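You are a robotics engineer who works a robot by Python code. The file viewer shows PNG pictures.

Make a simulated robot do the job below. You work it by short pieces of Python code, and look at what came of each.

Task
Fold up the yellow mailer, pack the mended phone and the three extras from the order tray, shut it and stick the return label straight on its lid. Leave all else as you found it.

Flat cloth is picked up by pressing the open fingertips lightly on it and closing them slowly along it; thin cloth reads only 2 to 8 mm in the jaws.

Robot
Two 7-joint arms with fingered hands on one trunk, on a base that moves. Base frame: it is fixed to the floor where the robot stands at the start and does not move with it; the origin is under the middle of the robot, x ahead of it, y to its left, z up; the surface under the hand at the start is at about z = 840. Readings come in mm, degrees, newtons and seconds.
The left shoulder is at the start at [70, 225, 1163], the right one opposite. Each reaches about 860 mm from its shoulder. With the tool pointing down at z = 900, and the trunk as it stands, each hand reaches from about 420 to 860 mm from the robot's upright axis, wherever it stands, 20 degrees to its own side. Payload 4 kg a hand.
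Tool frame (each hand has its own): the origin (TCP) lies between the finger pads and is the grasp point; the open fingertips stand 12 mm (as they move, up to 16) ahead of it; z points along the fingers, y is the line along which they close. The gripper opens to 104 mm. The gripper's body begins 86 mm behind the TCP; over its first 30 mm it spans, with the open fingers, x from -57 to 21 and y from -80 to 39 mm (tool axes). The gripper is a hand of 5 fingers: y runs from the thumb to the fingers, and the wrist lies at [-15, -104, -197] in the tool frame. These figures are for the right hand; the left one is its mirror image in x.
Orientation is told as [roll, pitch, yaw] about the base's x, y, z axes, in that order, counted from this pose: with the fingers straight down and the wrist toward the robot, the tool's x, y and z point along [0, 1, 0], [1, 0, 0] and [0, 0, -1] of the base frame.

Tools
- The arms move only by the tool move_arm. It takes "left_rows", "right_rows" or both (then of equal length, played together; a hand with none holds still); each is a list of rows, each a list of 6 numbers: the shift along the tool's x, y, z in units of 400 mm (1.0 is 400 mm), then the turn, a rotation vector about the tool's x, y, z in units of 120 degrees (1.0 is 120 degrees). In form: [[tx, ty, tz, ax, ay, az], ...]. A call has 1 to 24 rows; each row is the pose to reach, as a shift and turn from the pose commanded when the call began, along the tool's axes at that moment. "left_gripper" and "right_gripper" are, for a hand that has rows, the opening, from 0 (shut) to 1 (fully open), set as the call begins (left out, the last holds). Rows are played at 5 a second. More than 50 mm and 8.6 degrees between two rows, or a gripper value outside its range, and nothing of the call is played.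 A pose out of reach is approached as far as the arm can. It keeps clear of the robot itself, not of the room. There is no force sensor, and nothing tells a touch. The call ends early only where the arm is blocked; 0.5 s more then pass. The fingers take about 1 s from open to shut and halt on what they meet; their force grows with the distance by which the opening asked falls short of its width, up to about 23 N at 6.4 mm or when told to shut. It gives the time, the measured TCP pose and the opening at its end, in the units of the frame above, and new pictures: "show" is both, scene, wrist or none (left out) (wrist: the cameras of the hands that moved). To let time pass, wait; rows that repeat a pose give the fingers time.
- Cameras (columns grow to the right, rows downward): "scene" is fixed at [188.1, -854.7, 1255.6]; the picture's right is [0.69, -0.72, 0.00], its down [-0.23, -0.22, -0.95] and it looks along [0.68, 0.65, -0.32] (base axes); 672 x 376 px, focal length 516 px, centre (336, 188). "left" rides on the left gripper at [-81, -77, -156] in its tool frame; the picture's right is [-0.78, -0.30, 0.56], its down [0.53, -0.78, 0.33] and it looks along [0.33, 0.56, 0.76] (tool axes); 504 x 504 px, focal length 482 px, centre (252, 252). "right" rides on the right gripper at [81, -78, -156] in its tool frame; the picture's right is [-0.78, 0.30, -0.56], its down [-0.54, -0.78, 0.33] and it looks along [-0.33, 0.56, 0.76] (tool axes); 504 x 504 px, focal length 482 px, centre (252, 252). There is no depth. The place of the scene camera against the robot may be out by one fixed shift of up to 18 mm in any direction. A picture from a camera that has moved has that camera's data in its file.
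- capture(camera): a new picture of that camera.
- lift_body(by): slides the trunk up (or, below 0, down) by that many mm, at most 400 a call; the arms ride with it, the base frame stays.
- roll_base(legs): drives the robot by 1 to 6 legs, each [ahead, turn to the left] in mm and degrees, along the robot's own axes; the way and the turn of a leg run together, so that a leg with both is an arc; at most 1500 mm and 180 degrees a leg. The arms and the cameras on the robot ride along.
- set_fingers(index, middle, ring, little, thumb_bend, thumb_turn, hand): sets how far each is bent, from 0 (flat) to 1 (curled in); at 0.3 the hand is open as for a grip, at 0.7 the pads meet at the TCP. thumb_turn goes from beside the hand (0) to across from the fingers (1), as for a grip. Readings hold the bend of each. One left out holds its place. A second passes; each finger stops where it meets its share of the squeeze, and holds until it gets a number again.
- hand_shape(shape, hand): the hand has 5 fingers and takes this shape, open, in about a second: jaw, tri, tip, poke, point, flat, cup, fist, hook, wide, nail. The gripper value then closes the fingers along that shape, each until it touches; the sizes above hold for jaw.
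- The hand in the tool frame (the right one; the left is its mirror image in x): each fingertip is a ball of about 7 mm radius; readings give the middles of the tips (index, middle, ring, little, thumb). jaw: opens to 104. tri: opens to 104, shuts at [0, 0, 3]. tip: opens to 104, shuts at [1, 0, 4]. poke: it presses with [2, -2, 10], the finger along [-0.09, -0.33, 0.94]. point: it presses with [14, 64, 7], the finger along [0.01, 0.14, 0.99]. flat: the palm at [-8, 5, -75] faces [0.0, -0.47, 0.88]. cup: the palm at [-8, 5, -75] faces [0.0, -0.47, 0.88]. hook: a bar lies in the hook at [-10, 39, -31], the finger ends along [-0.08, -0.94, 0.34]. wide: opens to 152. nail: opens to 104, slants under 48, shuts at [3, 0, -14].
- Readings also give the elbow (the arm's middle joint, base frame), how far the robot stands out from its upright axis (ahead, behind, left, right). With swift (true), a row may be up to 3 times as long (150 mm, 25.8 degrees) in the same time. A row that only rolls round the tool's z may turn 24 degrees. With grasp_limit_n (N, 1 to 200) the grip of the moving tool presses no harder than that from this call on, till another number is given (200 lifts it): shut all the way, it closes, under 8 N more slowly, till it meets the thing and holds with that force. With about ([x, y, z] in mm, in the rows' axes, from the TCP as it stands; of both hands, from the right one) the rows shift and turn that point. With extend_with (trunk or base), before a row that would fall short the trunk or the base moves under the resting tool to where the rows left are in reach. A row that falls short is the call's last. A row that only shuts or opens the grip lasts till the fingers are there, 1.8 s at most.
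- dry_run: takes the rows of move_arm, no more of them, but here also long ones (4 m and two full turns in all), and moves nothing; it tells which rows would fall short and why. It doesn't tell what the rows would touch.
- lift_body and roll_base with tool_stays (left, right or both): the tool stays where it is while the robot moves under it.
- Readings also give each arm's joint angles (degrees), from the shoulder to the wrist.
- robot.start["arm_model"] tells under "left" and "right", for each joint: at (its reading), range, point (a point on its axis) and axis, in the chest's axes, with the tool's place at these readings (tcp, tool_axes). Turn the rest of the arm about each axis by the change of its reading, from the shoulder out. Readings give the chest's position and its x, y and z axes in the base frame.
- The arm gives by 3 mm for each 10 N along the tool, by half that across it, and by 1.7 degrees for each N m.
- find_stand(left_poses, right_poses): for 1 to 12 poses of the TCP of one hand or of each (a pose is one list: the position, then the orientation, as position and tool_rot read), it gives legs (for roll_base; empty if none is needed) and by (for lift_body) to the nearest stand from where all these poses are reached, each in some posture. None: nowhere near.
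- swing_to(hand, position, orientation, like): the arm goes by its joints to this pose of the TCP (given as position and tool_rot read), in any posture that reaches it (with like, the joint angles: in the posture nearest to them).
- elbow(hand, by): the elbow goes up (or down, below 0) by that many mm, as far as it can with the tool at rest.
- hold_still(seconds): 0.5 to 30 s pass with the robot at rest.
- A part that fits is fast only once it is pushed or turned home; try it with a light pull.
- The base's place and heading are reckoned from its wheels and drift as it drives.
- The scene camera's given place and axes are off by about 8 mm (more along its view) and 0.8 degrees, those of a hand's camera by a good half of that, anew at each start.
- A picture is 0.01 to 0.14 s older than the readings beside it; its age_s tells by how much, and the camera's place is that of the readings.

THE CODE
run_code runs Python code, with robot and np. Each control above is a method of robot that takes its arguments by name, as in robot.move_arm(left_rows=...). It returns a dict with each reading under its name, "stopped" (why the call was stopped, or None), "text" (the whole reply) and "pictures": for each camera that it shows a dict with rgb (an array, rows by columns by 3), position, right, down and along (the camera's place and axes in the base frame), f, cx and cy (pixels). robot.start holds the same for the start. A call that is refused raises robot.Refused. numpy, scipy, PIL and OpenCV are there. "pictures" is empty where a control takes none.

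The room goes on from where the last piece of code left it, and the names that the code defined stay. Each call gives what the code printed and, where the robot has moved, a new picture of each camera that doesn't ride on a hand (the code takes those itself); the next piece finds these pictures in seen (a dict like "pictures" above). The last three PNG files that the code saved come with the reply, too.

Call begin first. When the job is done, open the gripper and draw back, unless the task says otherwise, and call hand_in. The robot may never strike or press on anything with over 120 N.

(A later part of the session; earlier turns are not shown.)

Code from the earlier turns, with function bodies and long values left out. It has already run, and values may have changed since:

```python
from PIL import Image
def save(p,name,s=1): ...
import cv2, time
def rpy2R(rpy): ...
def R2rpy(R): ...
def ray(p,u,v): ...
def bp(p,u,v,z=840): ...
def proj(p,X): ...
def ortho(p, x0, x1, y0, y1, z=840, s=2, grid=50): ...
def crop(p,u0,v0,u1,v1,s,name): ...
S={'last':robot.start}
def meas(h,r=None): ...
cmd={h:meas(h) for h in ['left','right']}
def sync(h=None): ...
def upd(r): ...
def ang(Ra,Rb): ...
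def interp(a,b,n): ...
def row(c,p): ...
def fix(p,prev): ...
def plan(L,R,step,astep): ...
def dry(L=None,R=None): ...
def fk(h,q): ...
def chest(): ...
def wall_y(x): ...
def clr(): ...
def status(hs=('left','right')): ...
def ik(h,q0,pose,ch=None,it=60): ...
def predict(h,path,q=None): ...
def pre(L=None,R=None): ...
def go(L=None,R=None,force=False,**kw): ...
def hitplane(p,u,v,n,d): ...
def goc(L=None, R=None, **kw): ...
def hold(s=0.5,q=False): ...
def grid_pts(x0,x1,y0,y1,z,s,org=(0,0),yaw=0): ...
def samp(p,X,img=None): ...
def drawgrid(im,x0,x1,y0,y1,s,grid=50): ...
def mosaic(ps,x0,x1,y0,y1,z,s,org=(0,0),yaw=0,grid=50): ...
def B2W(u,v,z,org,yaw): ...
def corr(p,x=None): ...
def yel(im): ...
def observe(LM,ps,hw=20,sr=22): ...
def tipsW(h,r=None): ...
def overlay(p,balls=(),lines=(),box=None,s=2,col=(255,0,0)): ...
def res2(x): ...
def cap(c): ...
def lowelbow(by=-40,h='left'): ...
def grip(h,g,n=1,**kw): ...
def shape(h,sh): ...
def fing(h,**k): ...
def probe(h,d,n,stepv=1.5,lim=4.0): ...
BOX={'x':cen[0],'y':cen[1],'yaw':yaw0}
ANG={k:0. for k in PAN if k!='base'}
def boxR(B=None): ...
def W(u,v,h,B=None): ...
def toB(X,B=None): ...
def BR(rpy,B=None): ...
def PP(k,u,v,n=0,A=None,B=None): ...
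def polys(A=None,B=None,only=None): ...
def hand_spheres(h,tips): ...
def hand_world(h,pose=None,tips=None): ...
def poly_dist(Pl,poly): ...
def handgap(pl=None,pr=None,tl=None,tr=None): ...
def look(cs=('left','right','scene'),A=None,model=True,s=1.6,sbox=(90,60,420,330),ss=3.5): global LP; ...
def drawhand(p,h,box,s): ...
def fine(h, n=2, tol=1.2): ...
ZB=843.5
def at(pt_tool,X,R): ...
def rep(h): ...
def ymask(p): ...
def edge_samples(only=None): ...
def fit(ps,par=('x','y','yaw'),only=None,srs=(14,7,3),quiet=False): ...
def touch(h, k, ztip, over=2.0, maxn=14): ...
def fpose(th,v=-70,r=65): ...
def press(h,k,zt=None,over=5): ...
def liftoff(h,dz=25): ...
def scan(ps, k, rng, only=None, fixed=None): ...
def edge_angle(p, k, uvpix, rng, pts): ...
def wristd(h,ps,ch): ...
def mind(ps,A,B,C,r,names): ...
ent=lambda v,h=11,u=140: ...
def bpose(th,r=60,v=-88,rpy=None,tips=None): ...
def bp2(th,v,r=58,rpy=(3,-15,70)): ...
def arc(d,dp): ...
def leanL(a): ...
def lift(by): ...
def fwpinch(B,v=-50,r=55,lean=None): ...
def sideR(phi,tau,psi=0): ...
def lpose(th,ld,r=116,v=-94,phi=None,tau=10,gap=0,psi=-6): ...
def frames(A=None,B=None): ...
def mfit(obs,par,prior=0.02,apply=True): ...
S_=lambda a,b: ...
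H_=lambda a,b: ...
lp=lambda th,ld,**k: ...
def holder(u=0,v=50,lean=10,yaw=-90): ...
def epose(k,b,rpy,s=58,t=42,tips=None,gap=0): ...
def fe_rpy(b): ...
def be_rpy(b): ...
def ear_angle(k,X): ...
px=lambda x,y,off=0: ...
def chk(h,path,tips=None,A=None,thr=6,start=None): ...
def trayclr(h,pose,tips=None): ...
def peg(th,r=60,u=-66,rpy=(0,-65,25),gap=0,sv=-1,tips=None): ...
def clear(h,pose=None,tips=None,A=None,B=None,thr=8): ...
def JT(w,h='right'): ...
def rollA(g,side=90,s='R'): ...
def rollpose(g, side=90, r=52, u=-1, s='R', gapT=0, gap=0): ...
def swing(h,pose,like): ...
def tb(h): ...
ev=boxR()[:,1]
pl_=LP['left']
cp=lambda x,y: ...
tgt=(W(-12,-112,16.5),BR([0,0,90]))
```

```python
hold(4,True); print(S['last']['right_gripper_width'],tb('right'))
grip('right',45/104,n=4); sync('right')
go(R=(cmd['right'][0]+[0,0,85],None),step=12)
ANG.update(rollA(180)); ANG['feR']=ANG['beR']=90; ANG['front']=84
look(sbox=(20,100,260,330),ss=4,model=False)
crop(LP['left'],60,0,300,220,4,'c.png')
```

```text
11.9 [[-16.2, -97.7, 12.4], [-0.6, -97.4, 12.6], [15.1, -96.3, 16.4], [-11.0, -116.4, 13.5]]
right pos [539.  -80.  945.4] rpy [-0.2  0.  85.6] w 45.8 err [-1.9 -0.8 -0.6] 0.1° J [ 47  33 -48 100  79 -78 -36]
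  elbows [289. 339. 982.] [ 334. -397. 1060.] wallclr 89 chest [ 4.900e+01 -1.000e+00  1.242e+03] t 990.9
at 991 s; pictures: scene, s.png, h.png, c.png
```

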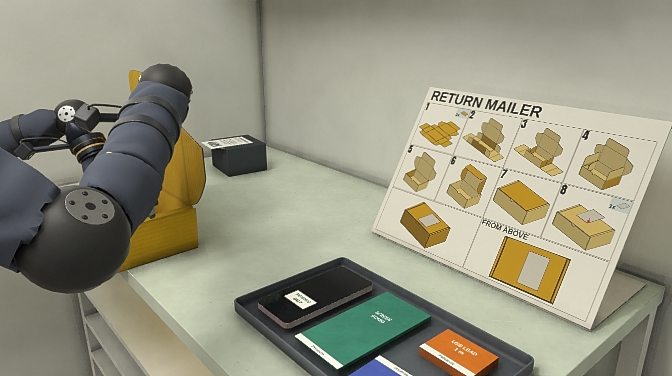

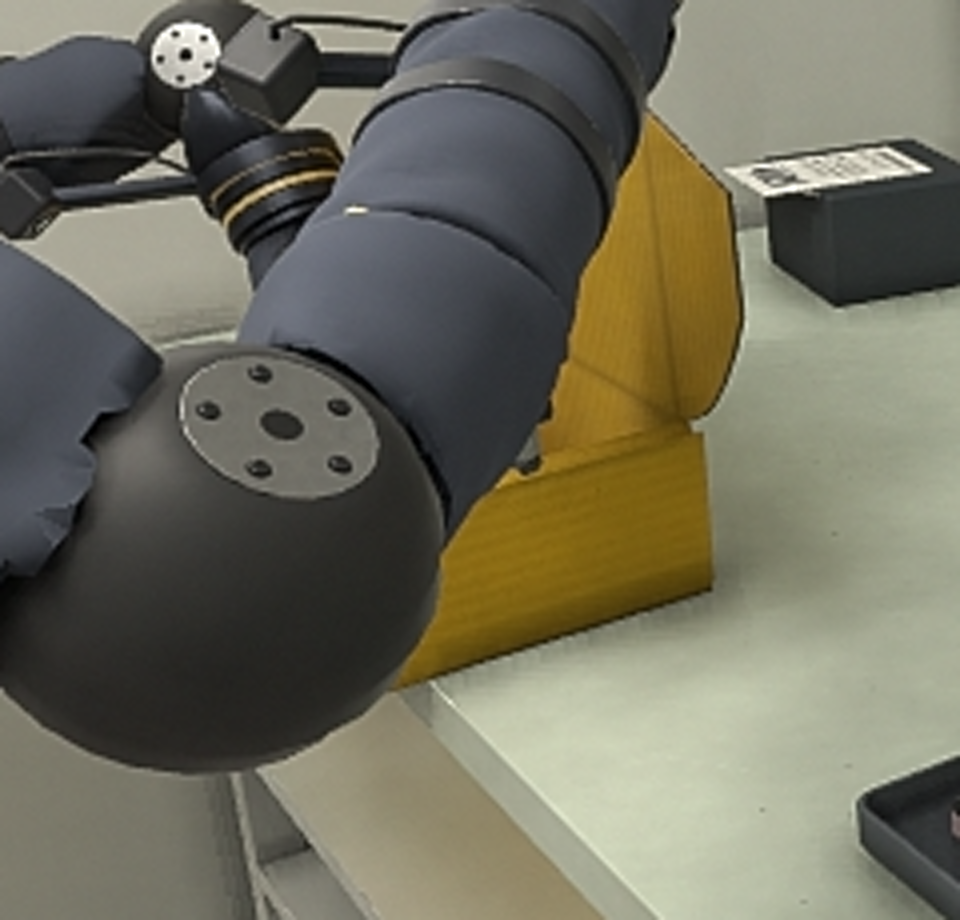

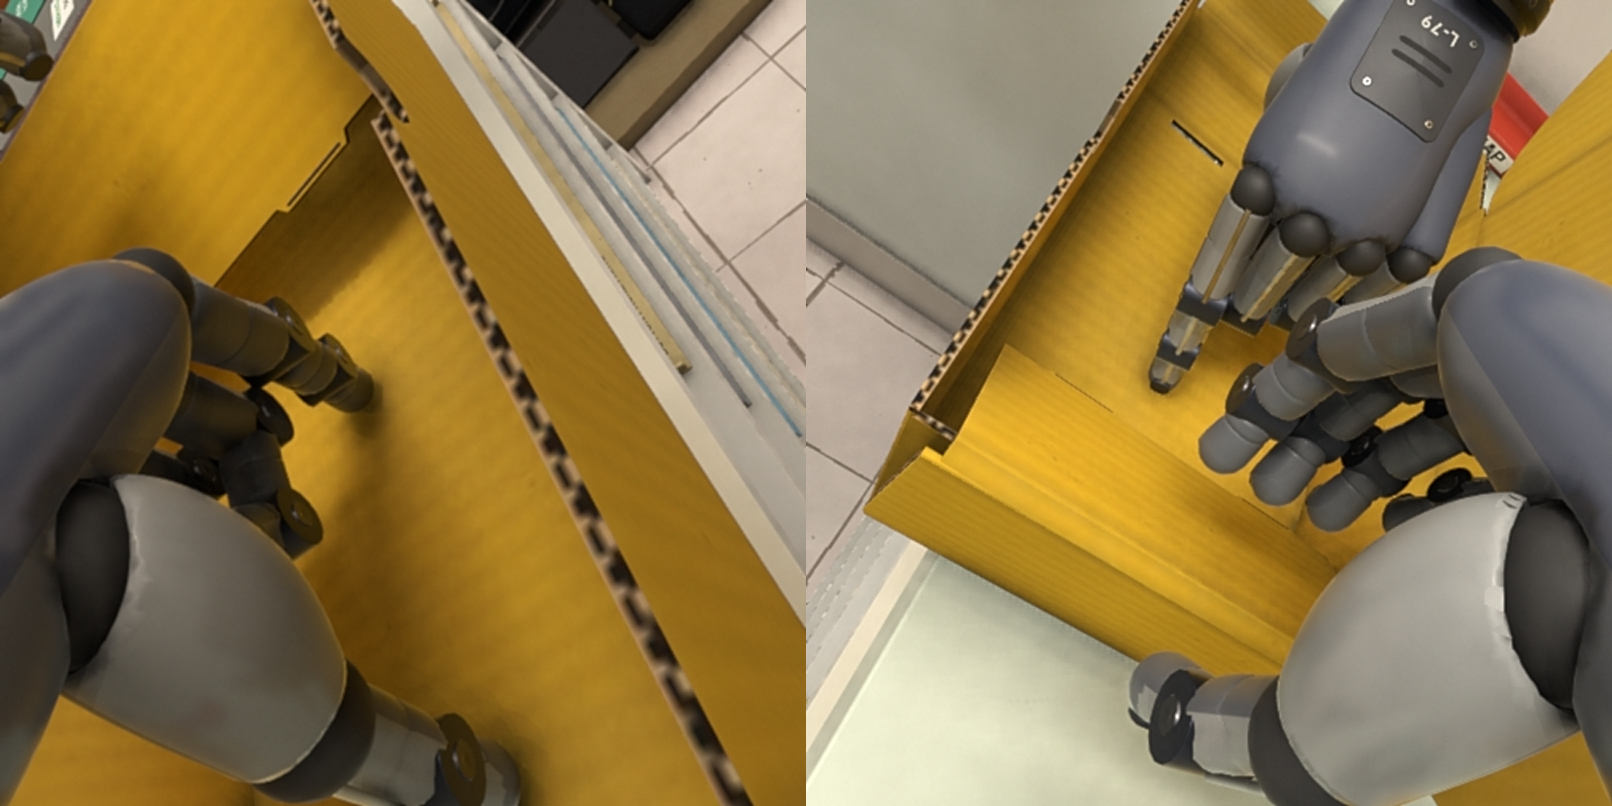

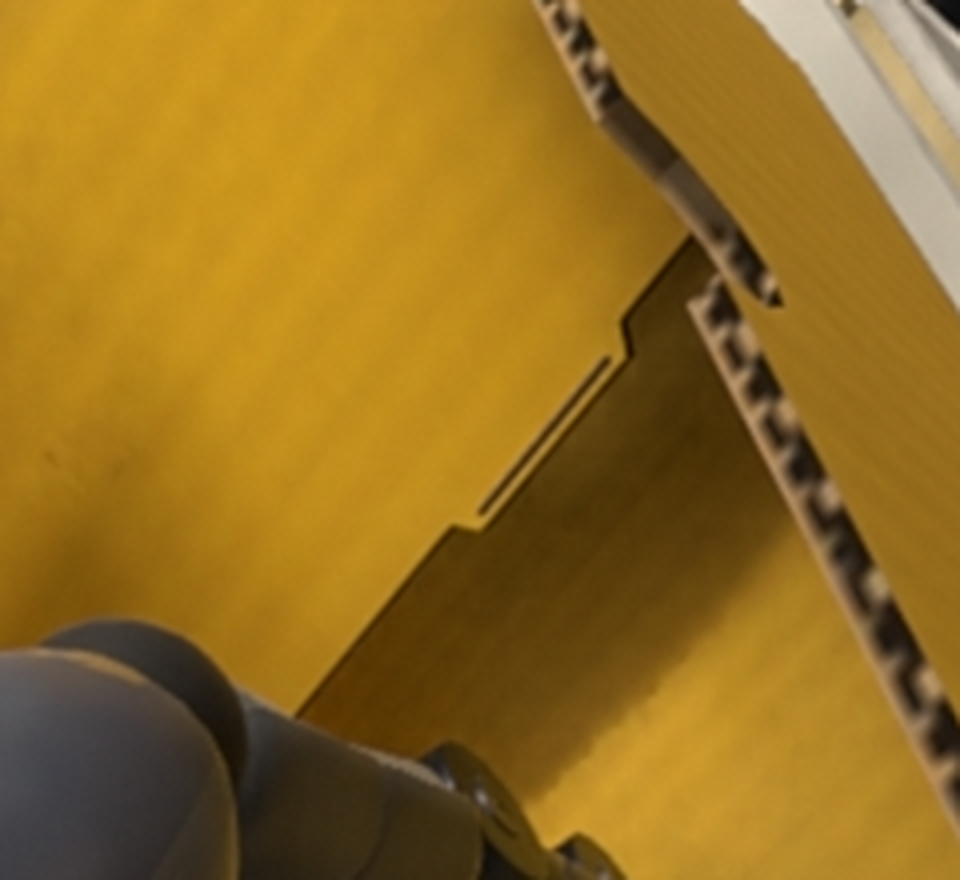

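```python
go(R=(cmd['right'][0]+[-70,-70,50],BR([0,-25,60])))
ANG.update(rollA(135,82))
look()
fit(list(LP.values()),par=('x','y','yaw','back','front','sideR','inR'))
look(sbox=(20,100,260,330),ss=4)
```

```text
right pos [ 471.  -150.3  993. ] rpy [  0.2 -24.8  55.9] w 45.8 err [ 0.1 -1.1 -3. ] 0.4° J [  8  63 -22 131  76 -39 -16]
  elbows [289. 339. 982.] [ 160. -514. 1088.] wallclr 89 chest [ 4.900e+01 -1.000e+00  1.242e+03] t 992.7
fit {'x': 559.8, 'y': 36.7, 'yaw': -4.8, 'back': 89.9, 'front': 84.1, 'sideR': 86.5, 'inR': 75.5} n [65, 211, 285] med 0.67
at 993 s; pictures: scene, s.png, h.png
```

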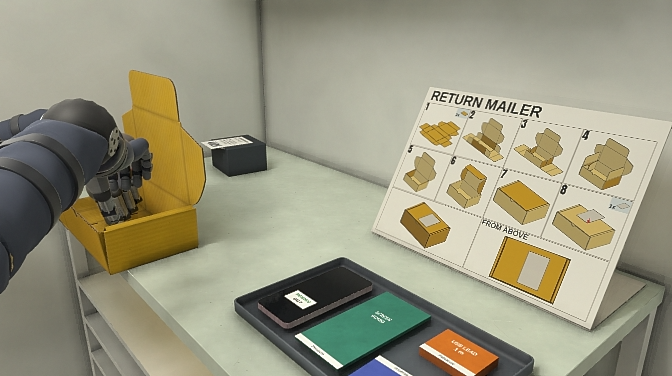

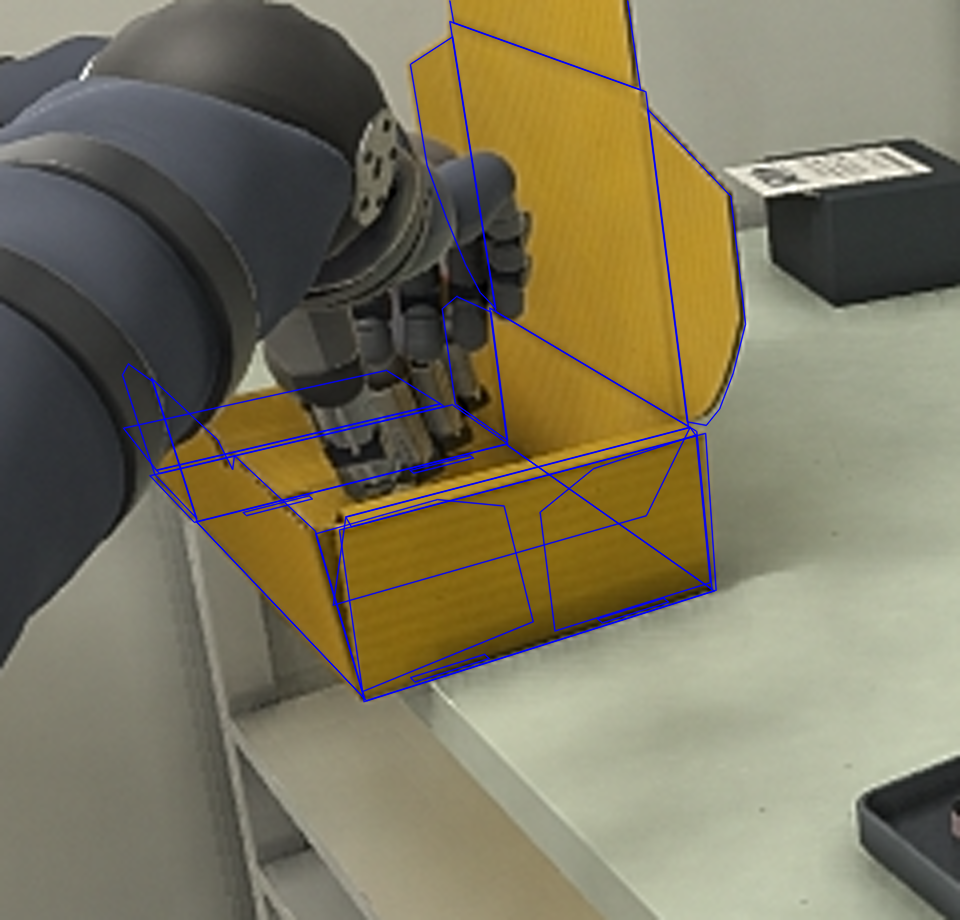

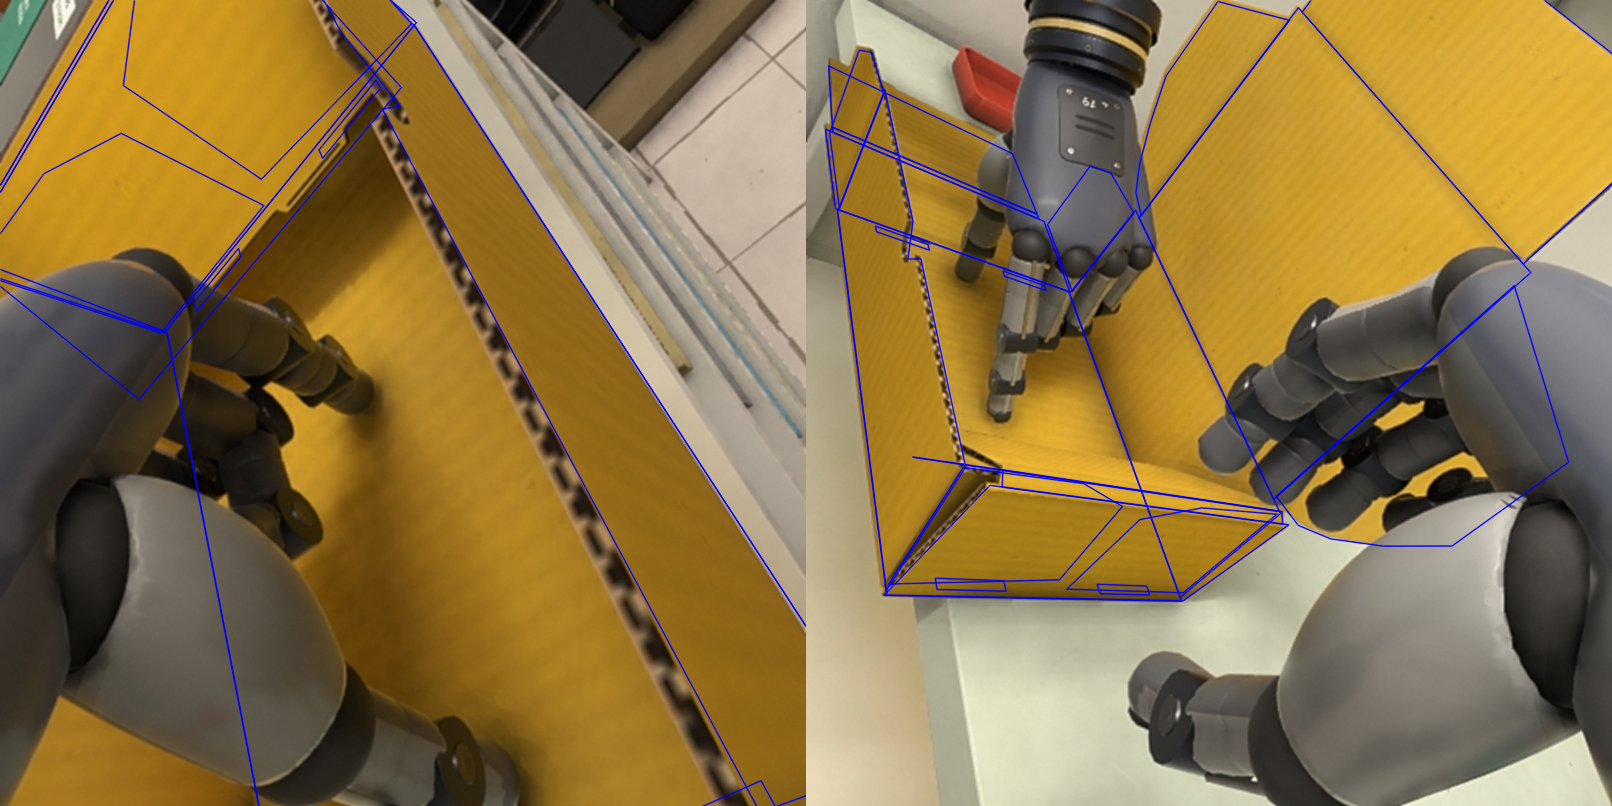

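```python
ANG.update(rollA(132,87))
ps,w,tau=rollpose(120,gapT=4,gap=2)
path=[(ps[0]+[0,-10,55],ps[1]),ps]
print(w,chk('right',path,JT(w),thr=6))
go(R=path[0],gr=w/104); fine('right'); go(R=path[1],step=8,quiet=True)
for g,r in ((130,54),(140,57),(150,60),(158,62)):
    ps,w,tau=rollpose(g,r=r,gapT=2); go(R=ps,gr=w/104,step=5,astep=3,quiet=True); print(g,round(w),tb('right'),'want',toB(ps[0]+ps[1]@JT(w)[1]).round(1),toB(ps[0]+ps[1]@JT(w)[4]).round(1))
look(sbox=(20,100,260,330),ss=4,model=False)
Image.fromarray(overlay(LP['left'],lines=polys(only=['base']),box=(120,20,280,180),s=6)).save('c.png')
```

```text
58.84691338305663 {'hand': (31, 'i1', 'i3'), 'sideR': ('t3', 3.6)}
right pos [538.2 -70.3 950.9] rpy [  0.2 -21.8  85.6] w 57.1 err [-1.5 -1.  -1.5] 0.5° J [ 36  37 -39  98  95 -65 -53]
  elbows [289. 339. 982.] [ 289. -409. 1030.] wallclr 89 chest [ 4.900e+01 -1.000e+00  1.242e+03] t 994.6
130 51 [[-17.9, -63.7, 53.1], [-0.4, -64.7, 53.9], [16.4, -66.0, 57.6], [-10.7, -129.3, 34.5]] want [ -1.  -65.2  52.1] [ -12.  -128.9   33.8]
140 46 [[-15.8, -67.7, 43.2], [0.1, -67.3, 43.8], [17.4, -68.3, 46.9], [-9.9, -127.9, 30.7]] want [ -1.  -68.6  41.6] [ -12.  -128.8   29.5]
150 40 [[-16.7, -82.6, 33.4], [-0.7, -79.3, 34.2], [18.4, -82.0, 36.4], [-11.1, -123.6, 28.5]] want [ -1.  -74.2  31.5] [ -12.  -128.7   25.3]
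158 33 [[-18.7, -83.6, 25.2], [-1.2, -82.6, 25.3], [16.2, -84.4, 28.2], [-12.0, -126.1, 21.4]] want [ -1.  -80.3  24.5] [ -12.  -128.6   21.7]
at 1002 s; pictures: scene, s.png, h.png, c.png
```

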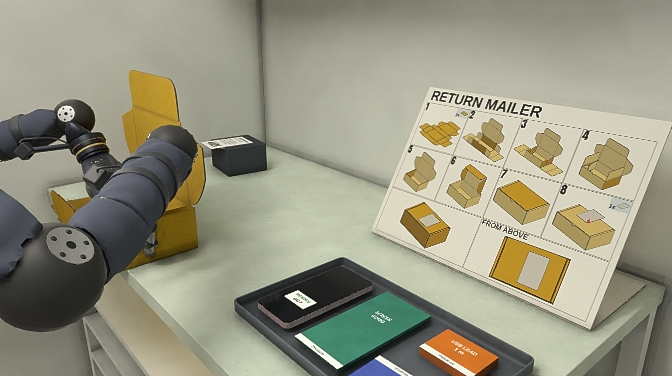

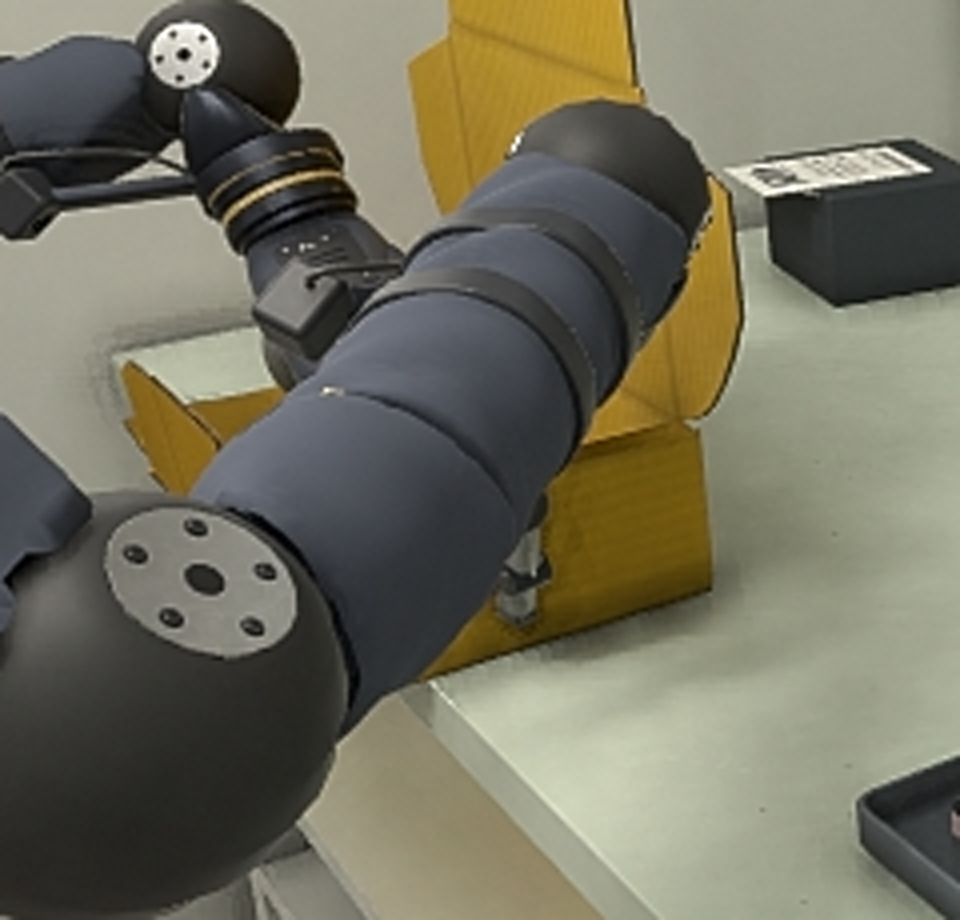

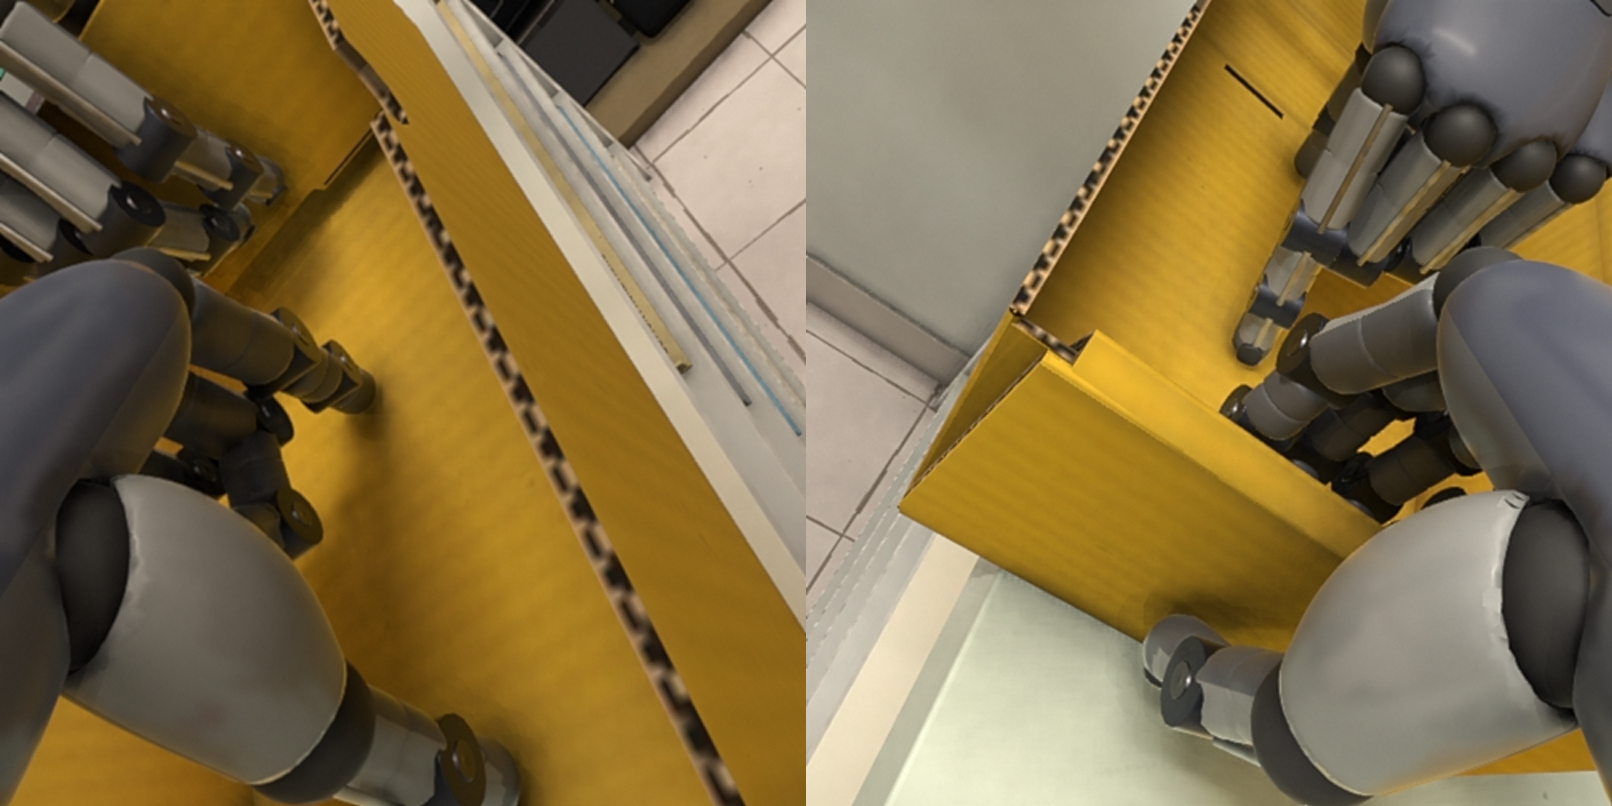

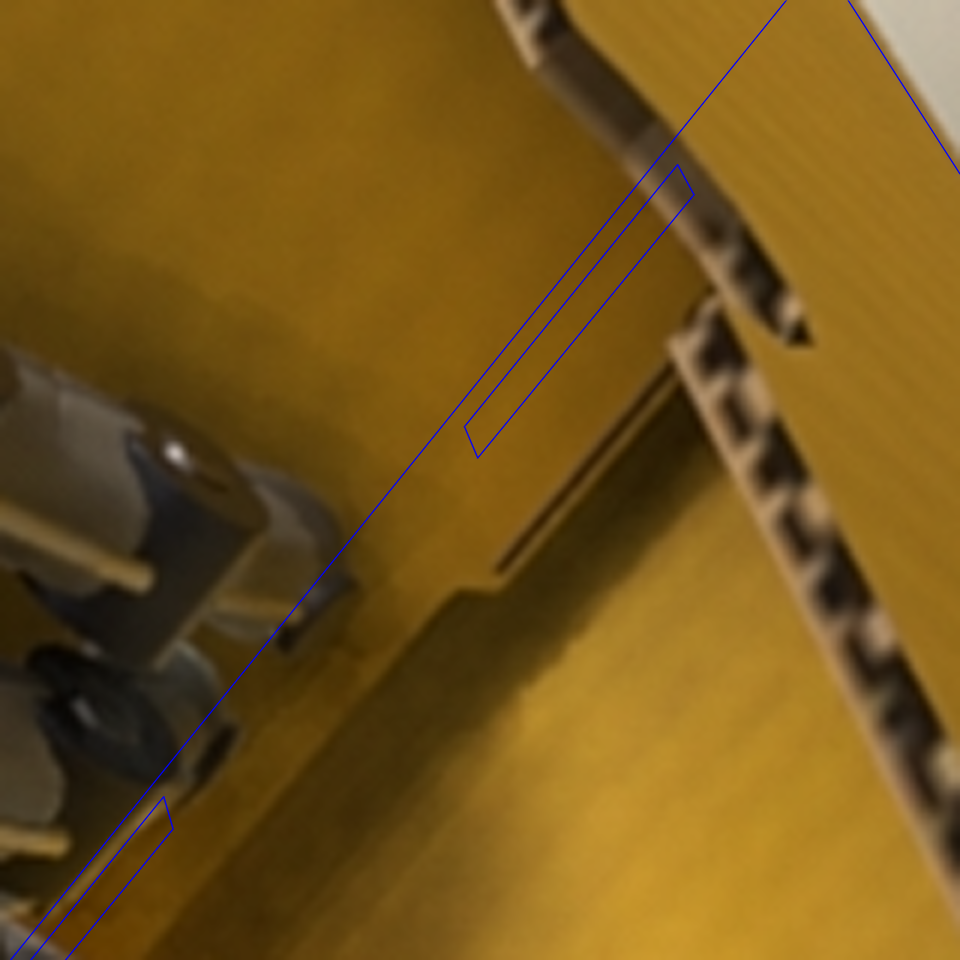

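```python
strip=[]
def snap(txt,cam='left',box=(150,30,270,150),s=4):
    p=cap(cam); im=overlay(p,box=box,s=s); im=np.clip(255*(im/255.)**0.6,0,255).astype(np.uint8); cv2.putText(im,txt,(5,20),0,0.7,(255,255,255),2); strip.append(im)
def showstrip(n=3,name='c.png'):
    ims=list(strip)
    while len(ims)%n: ims.append(np.zeros_like(ims[0]))
    Image.fromarray(np.vstack([np.hstack(ims[i:i+n]) for i in range(0,len(ims),n)])).save(name)
def thick(h):
    T=np.array(S['last'][h+'_fingertips']); return round(float((T[0,1]+T[1,1])/2-T[4,1]-15),1)
for g in (165,170,174,177,180):
    ps,w,tau=rollpose(g,r=62,gapT=1); go(R=ps,gr=w/104,step=3,astep=3,quiet=True); hold(1,True)
    print(g,round(w),'thick',thick('right'),tb('right'),(meas('right')[0]-cmd['right'][0]).round(1)); snap('%d w%.0f t%.0f'%(g,w,thick('right')))
showstrip()
```

```text
165 25 thick 21.2 [[-18.0, -89.0, 22.2], [-1.5, -89.3, 21.8], [15.7, -88.5, 26.5], [-11.7, -125.4, 21.9]] [-0.4 -0.7  1.5]
170 20 thick 12.9 [[-15.5, -93.9, 20.7], [0.2, -94.4, 21.1], [17.3, -94.6, 25.0], [-11.2, -122.1, 22.4]] [ 1.3 -0.7  2.1]
174 16 thick 15.6 [[-17.9, -96.7, 16.6], [-0.6, -97.5, 17.4], [17.3, -96.1, 20.8], [-11.0, -127.8, 18.2]] [ 0.8 -0.7  0. ]
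177 13 thick 14.1 [[-18.8, -99.0, 16.5], [-1.7, -98.8, 16.2], [14.7, -98.5, 20.8], [-12.5, -128.0, 16.7]] [-0.6  0.4  0.3]
180 10 thick 8.1 [[-17.4, -100.4, 16.6], [-0.7, -99.7, 17.6], [16.4, -101.6, 20.4], [-10.9, -123.1, 18.5]] [0.5 1.5 1.2]
at 1010 s; pictures: scene, c.png
```

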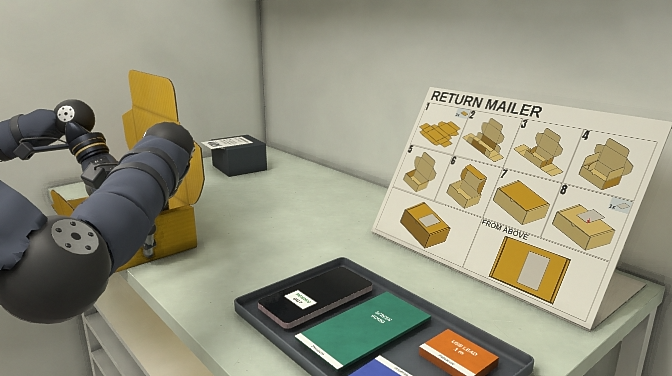

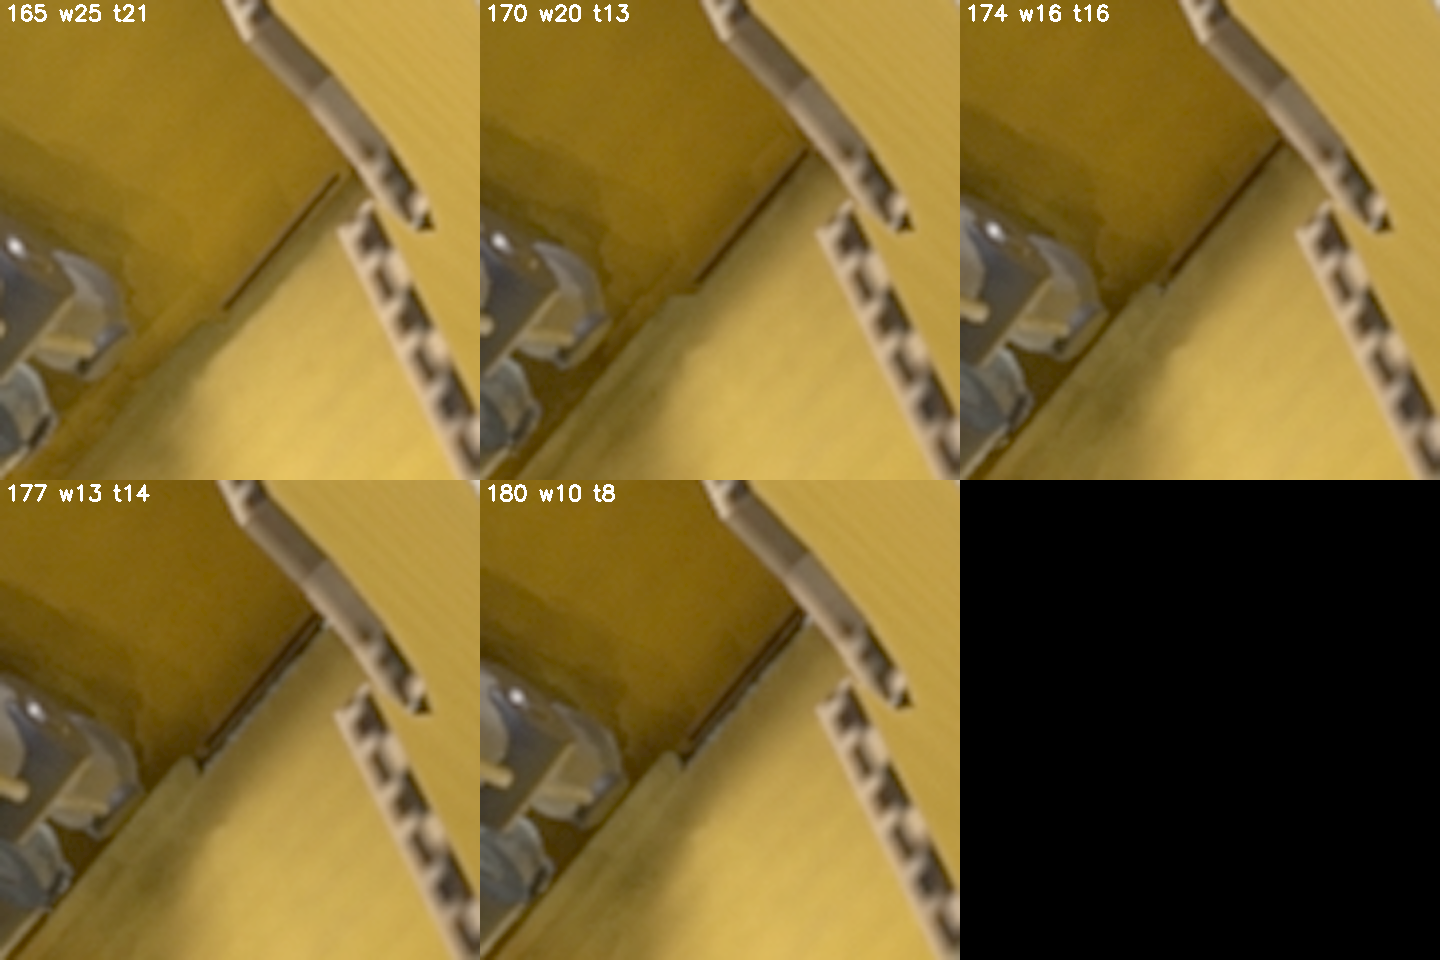

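```python
strip=[]
grip('right',5/104,n=3); snap('w5 t%.0f'%thick('right')); print(thick('right'),tb('right'),(meas('right')[0]-cmd['right'][0]).round(1))
for i in range(5):
    go(R=(cmd['right'][0]-[0,0,1.6],None),quiet=True)
    print(i,'thick',thick('right'),tb('right'),(meas('right')[0]-cmd['right'][0]).round(1)); snap('dz%d t%.0f'%(i,thick('right')))
showstrip()
```

```text
3.7 [[-17.5, -101.6, 15.9], [-0.6, -101.2, 17.0], [16.2, -101.5, 19.9], [-11.1, -120.1, 18.1]] [0.3 1.6 0.8]
0 thick 4.6 [[-16.9, -101.6, 15.9], [-1.3, -101.3, 17.7], [16.2, -101.5, 19.9], [-11.8, -121.1, 18.3]] [0.2 1.7 2.3]
1 thick 5.1 [[-17.9, -100.9, 15.6], [0.1, -100.7, 16.7], [16.5, -102.0, 19.5], [-11.7, -120.9, 18.2]] [0.3 1.9 3.8]
2 thick 5.1 [[-17.9, -99.7, 16.5], [0.1, -99.4, 17.7], [15.3, -100.7, 21.5], [-11.6, -119.7, 19.1]] [0.5 3.1 6.3]
3 thick 4.9 [[-17.8, -100.2, 15.1], [-0.0, -100.1, 16.9], [15.4, -101.2, 20.2], [-13.1, -120.0, 17.1]] [0.5 2.6 6.5]
4 thick 4.3 [[-17.7, -99.9, 14.6], [-1.2, -100.4, 15.5], [15.4, -100.9, 19.7], [-11.0, -119.5, 16.6]] [0.6 2.9 7.6]
at 1015 s; pictures: scene, c.png
```

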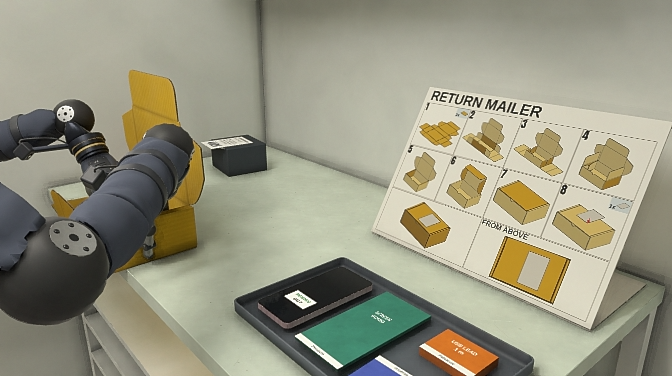

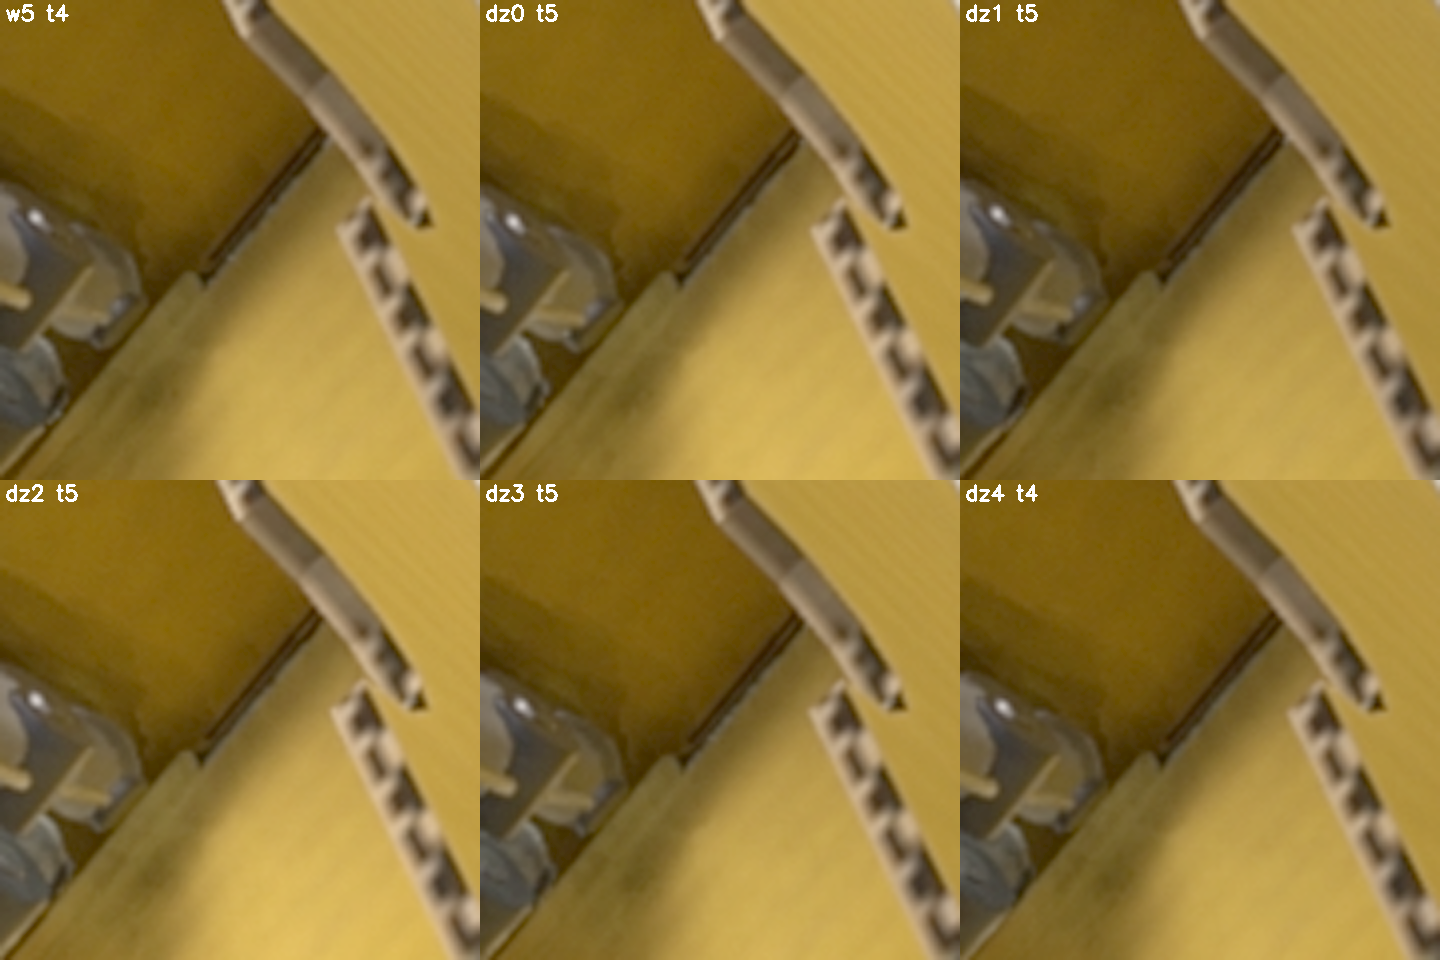

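```python
hold(12,True)
strip=[]; snap('held')
go(R=(cmd['right'][0]+[0,0,4],None),quiet=True); snap('up4')
go(R=(cmd['right'][0]+[0,0,2.5],None),gr=14/104,quiet=True); hold(1,True); snap('w14'); print(thick('right'),tb('right'))
grip('right',22/104,n=4); snap('w22'); print(thick('right'),tb('right'))
grip('right',32/104,n=4); snap('w32'); print(thick('right'),tb('right'))
showstrip()
```

```text
10.9 [[-17.1, -99.4, 13.0], [-1.6, -97.8, 14.2], [15.9, -99.2, 16.2], [-12.7, -124.5, 15.4]]
23.2 [[-18.0, -94.2, 12.1], [-0.1, -94.3, 12.4], [15.4, -94.3, 16.2], [-11.7, -132.5, 14.2]]
32.4 [[-17.6, -90.3, 12.9], [-0.3, -89.9, 13.0], [16.3, -89.0, 17.2], [-11.2, -137.5, 13.7]]
at 1032 s; pictures: scene, c.png
```

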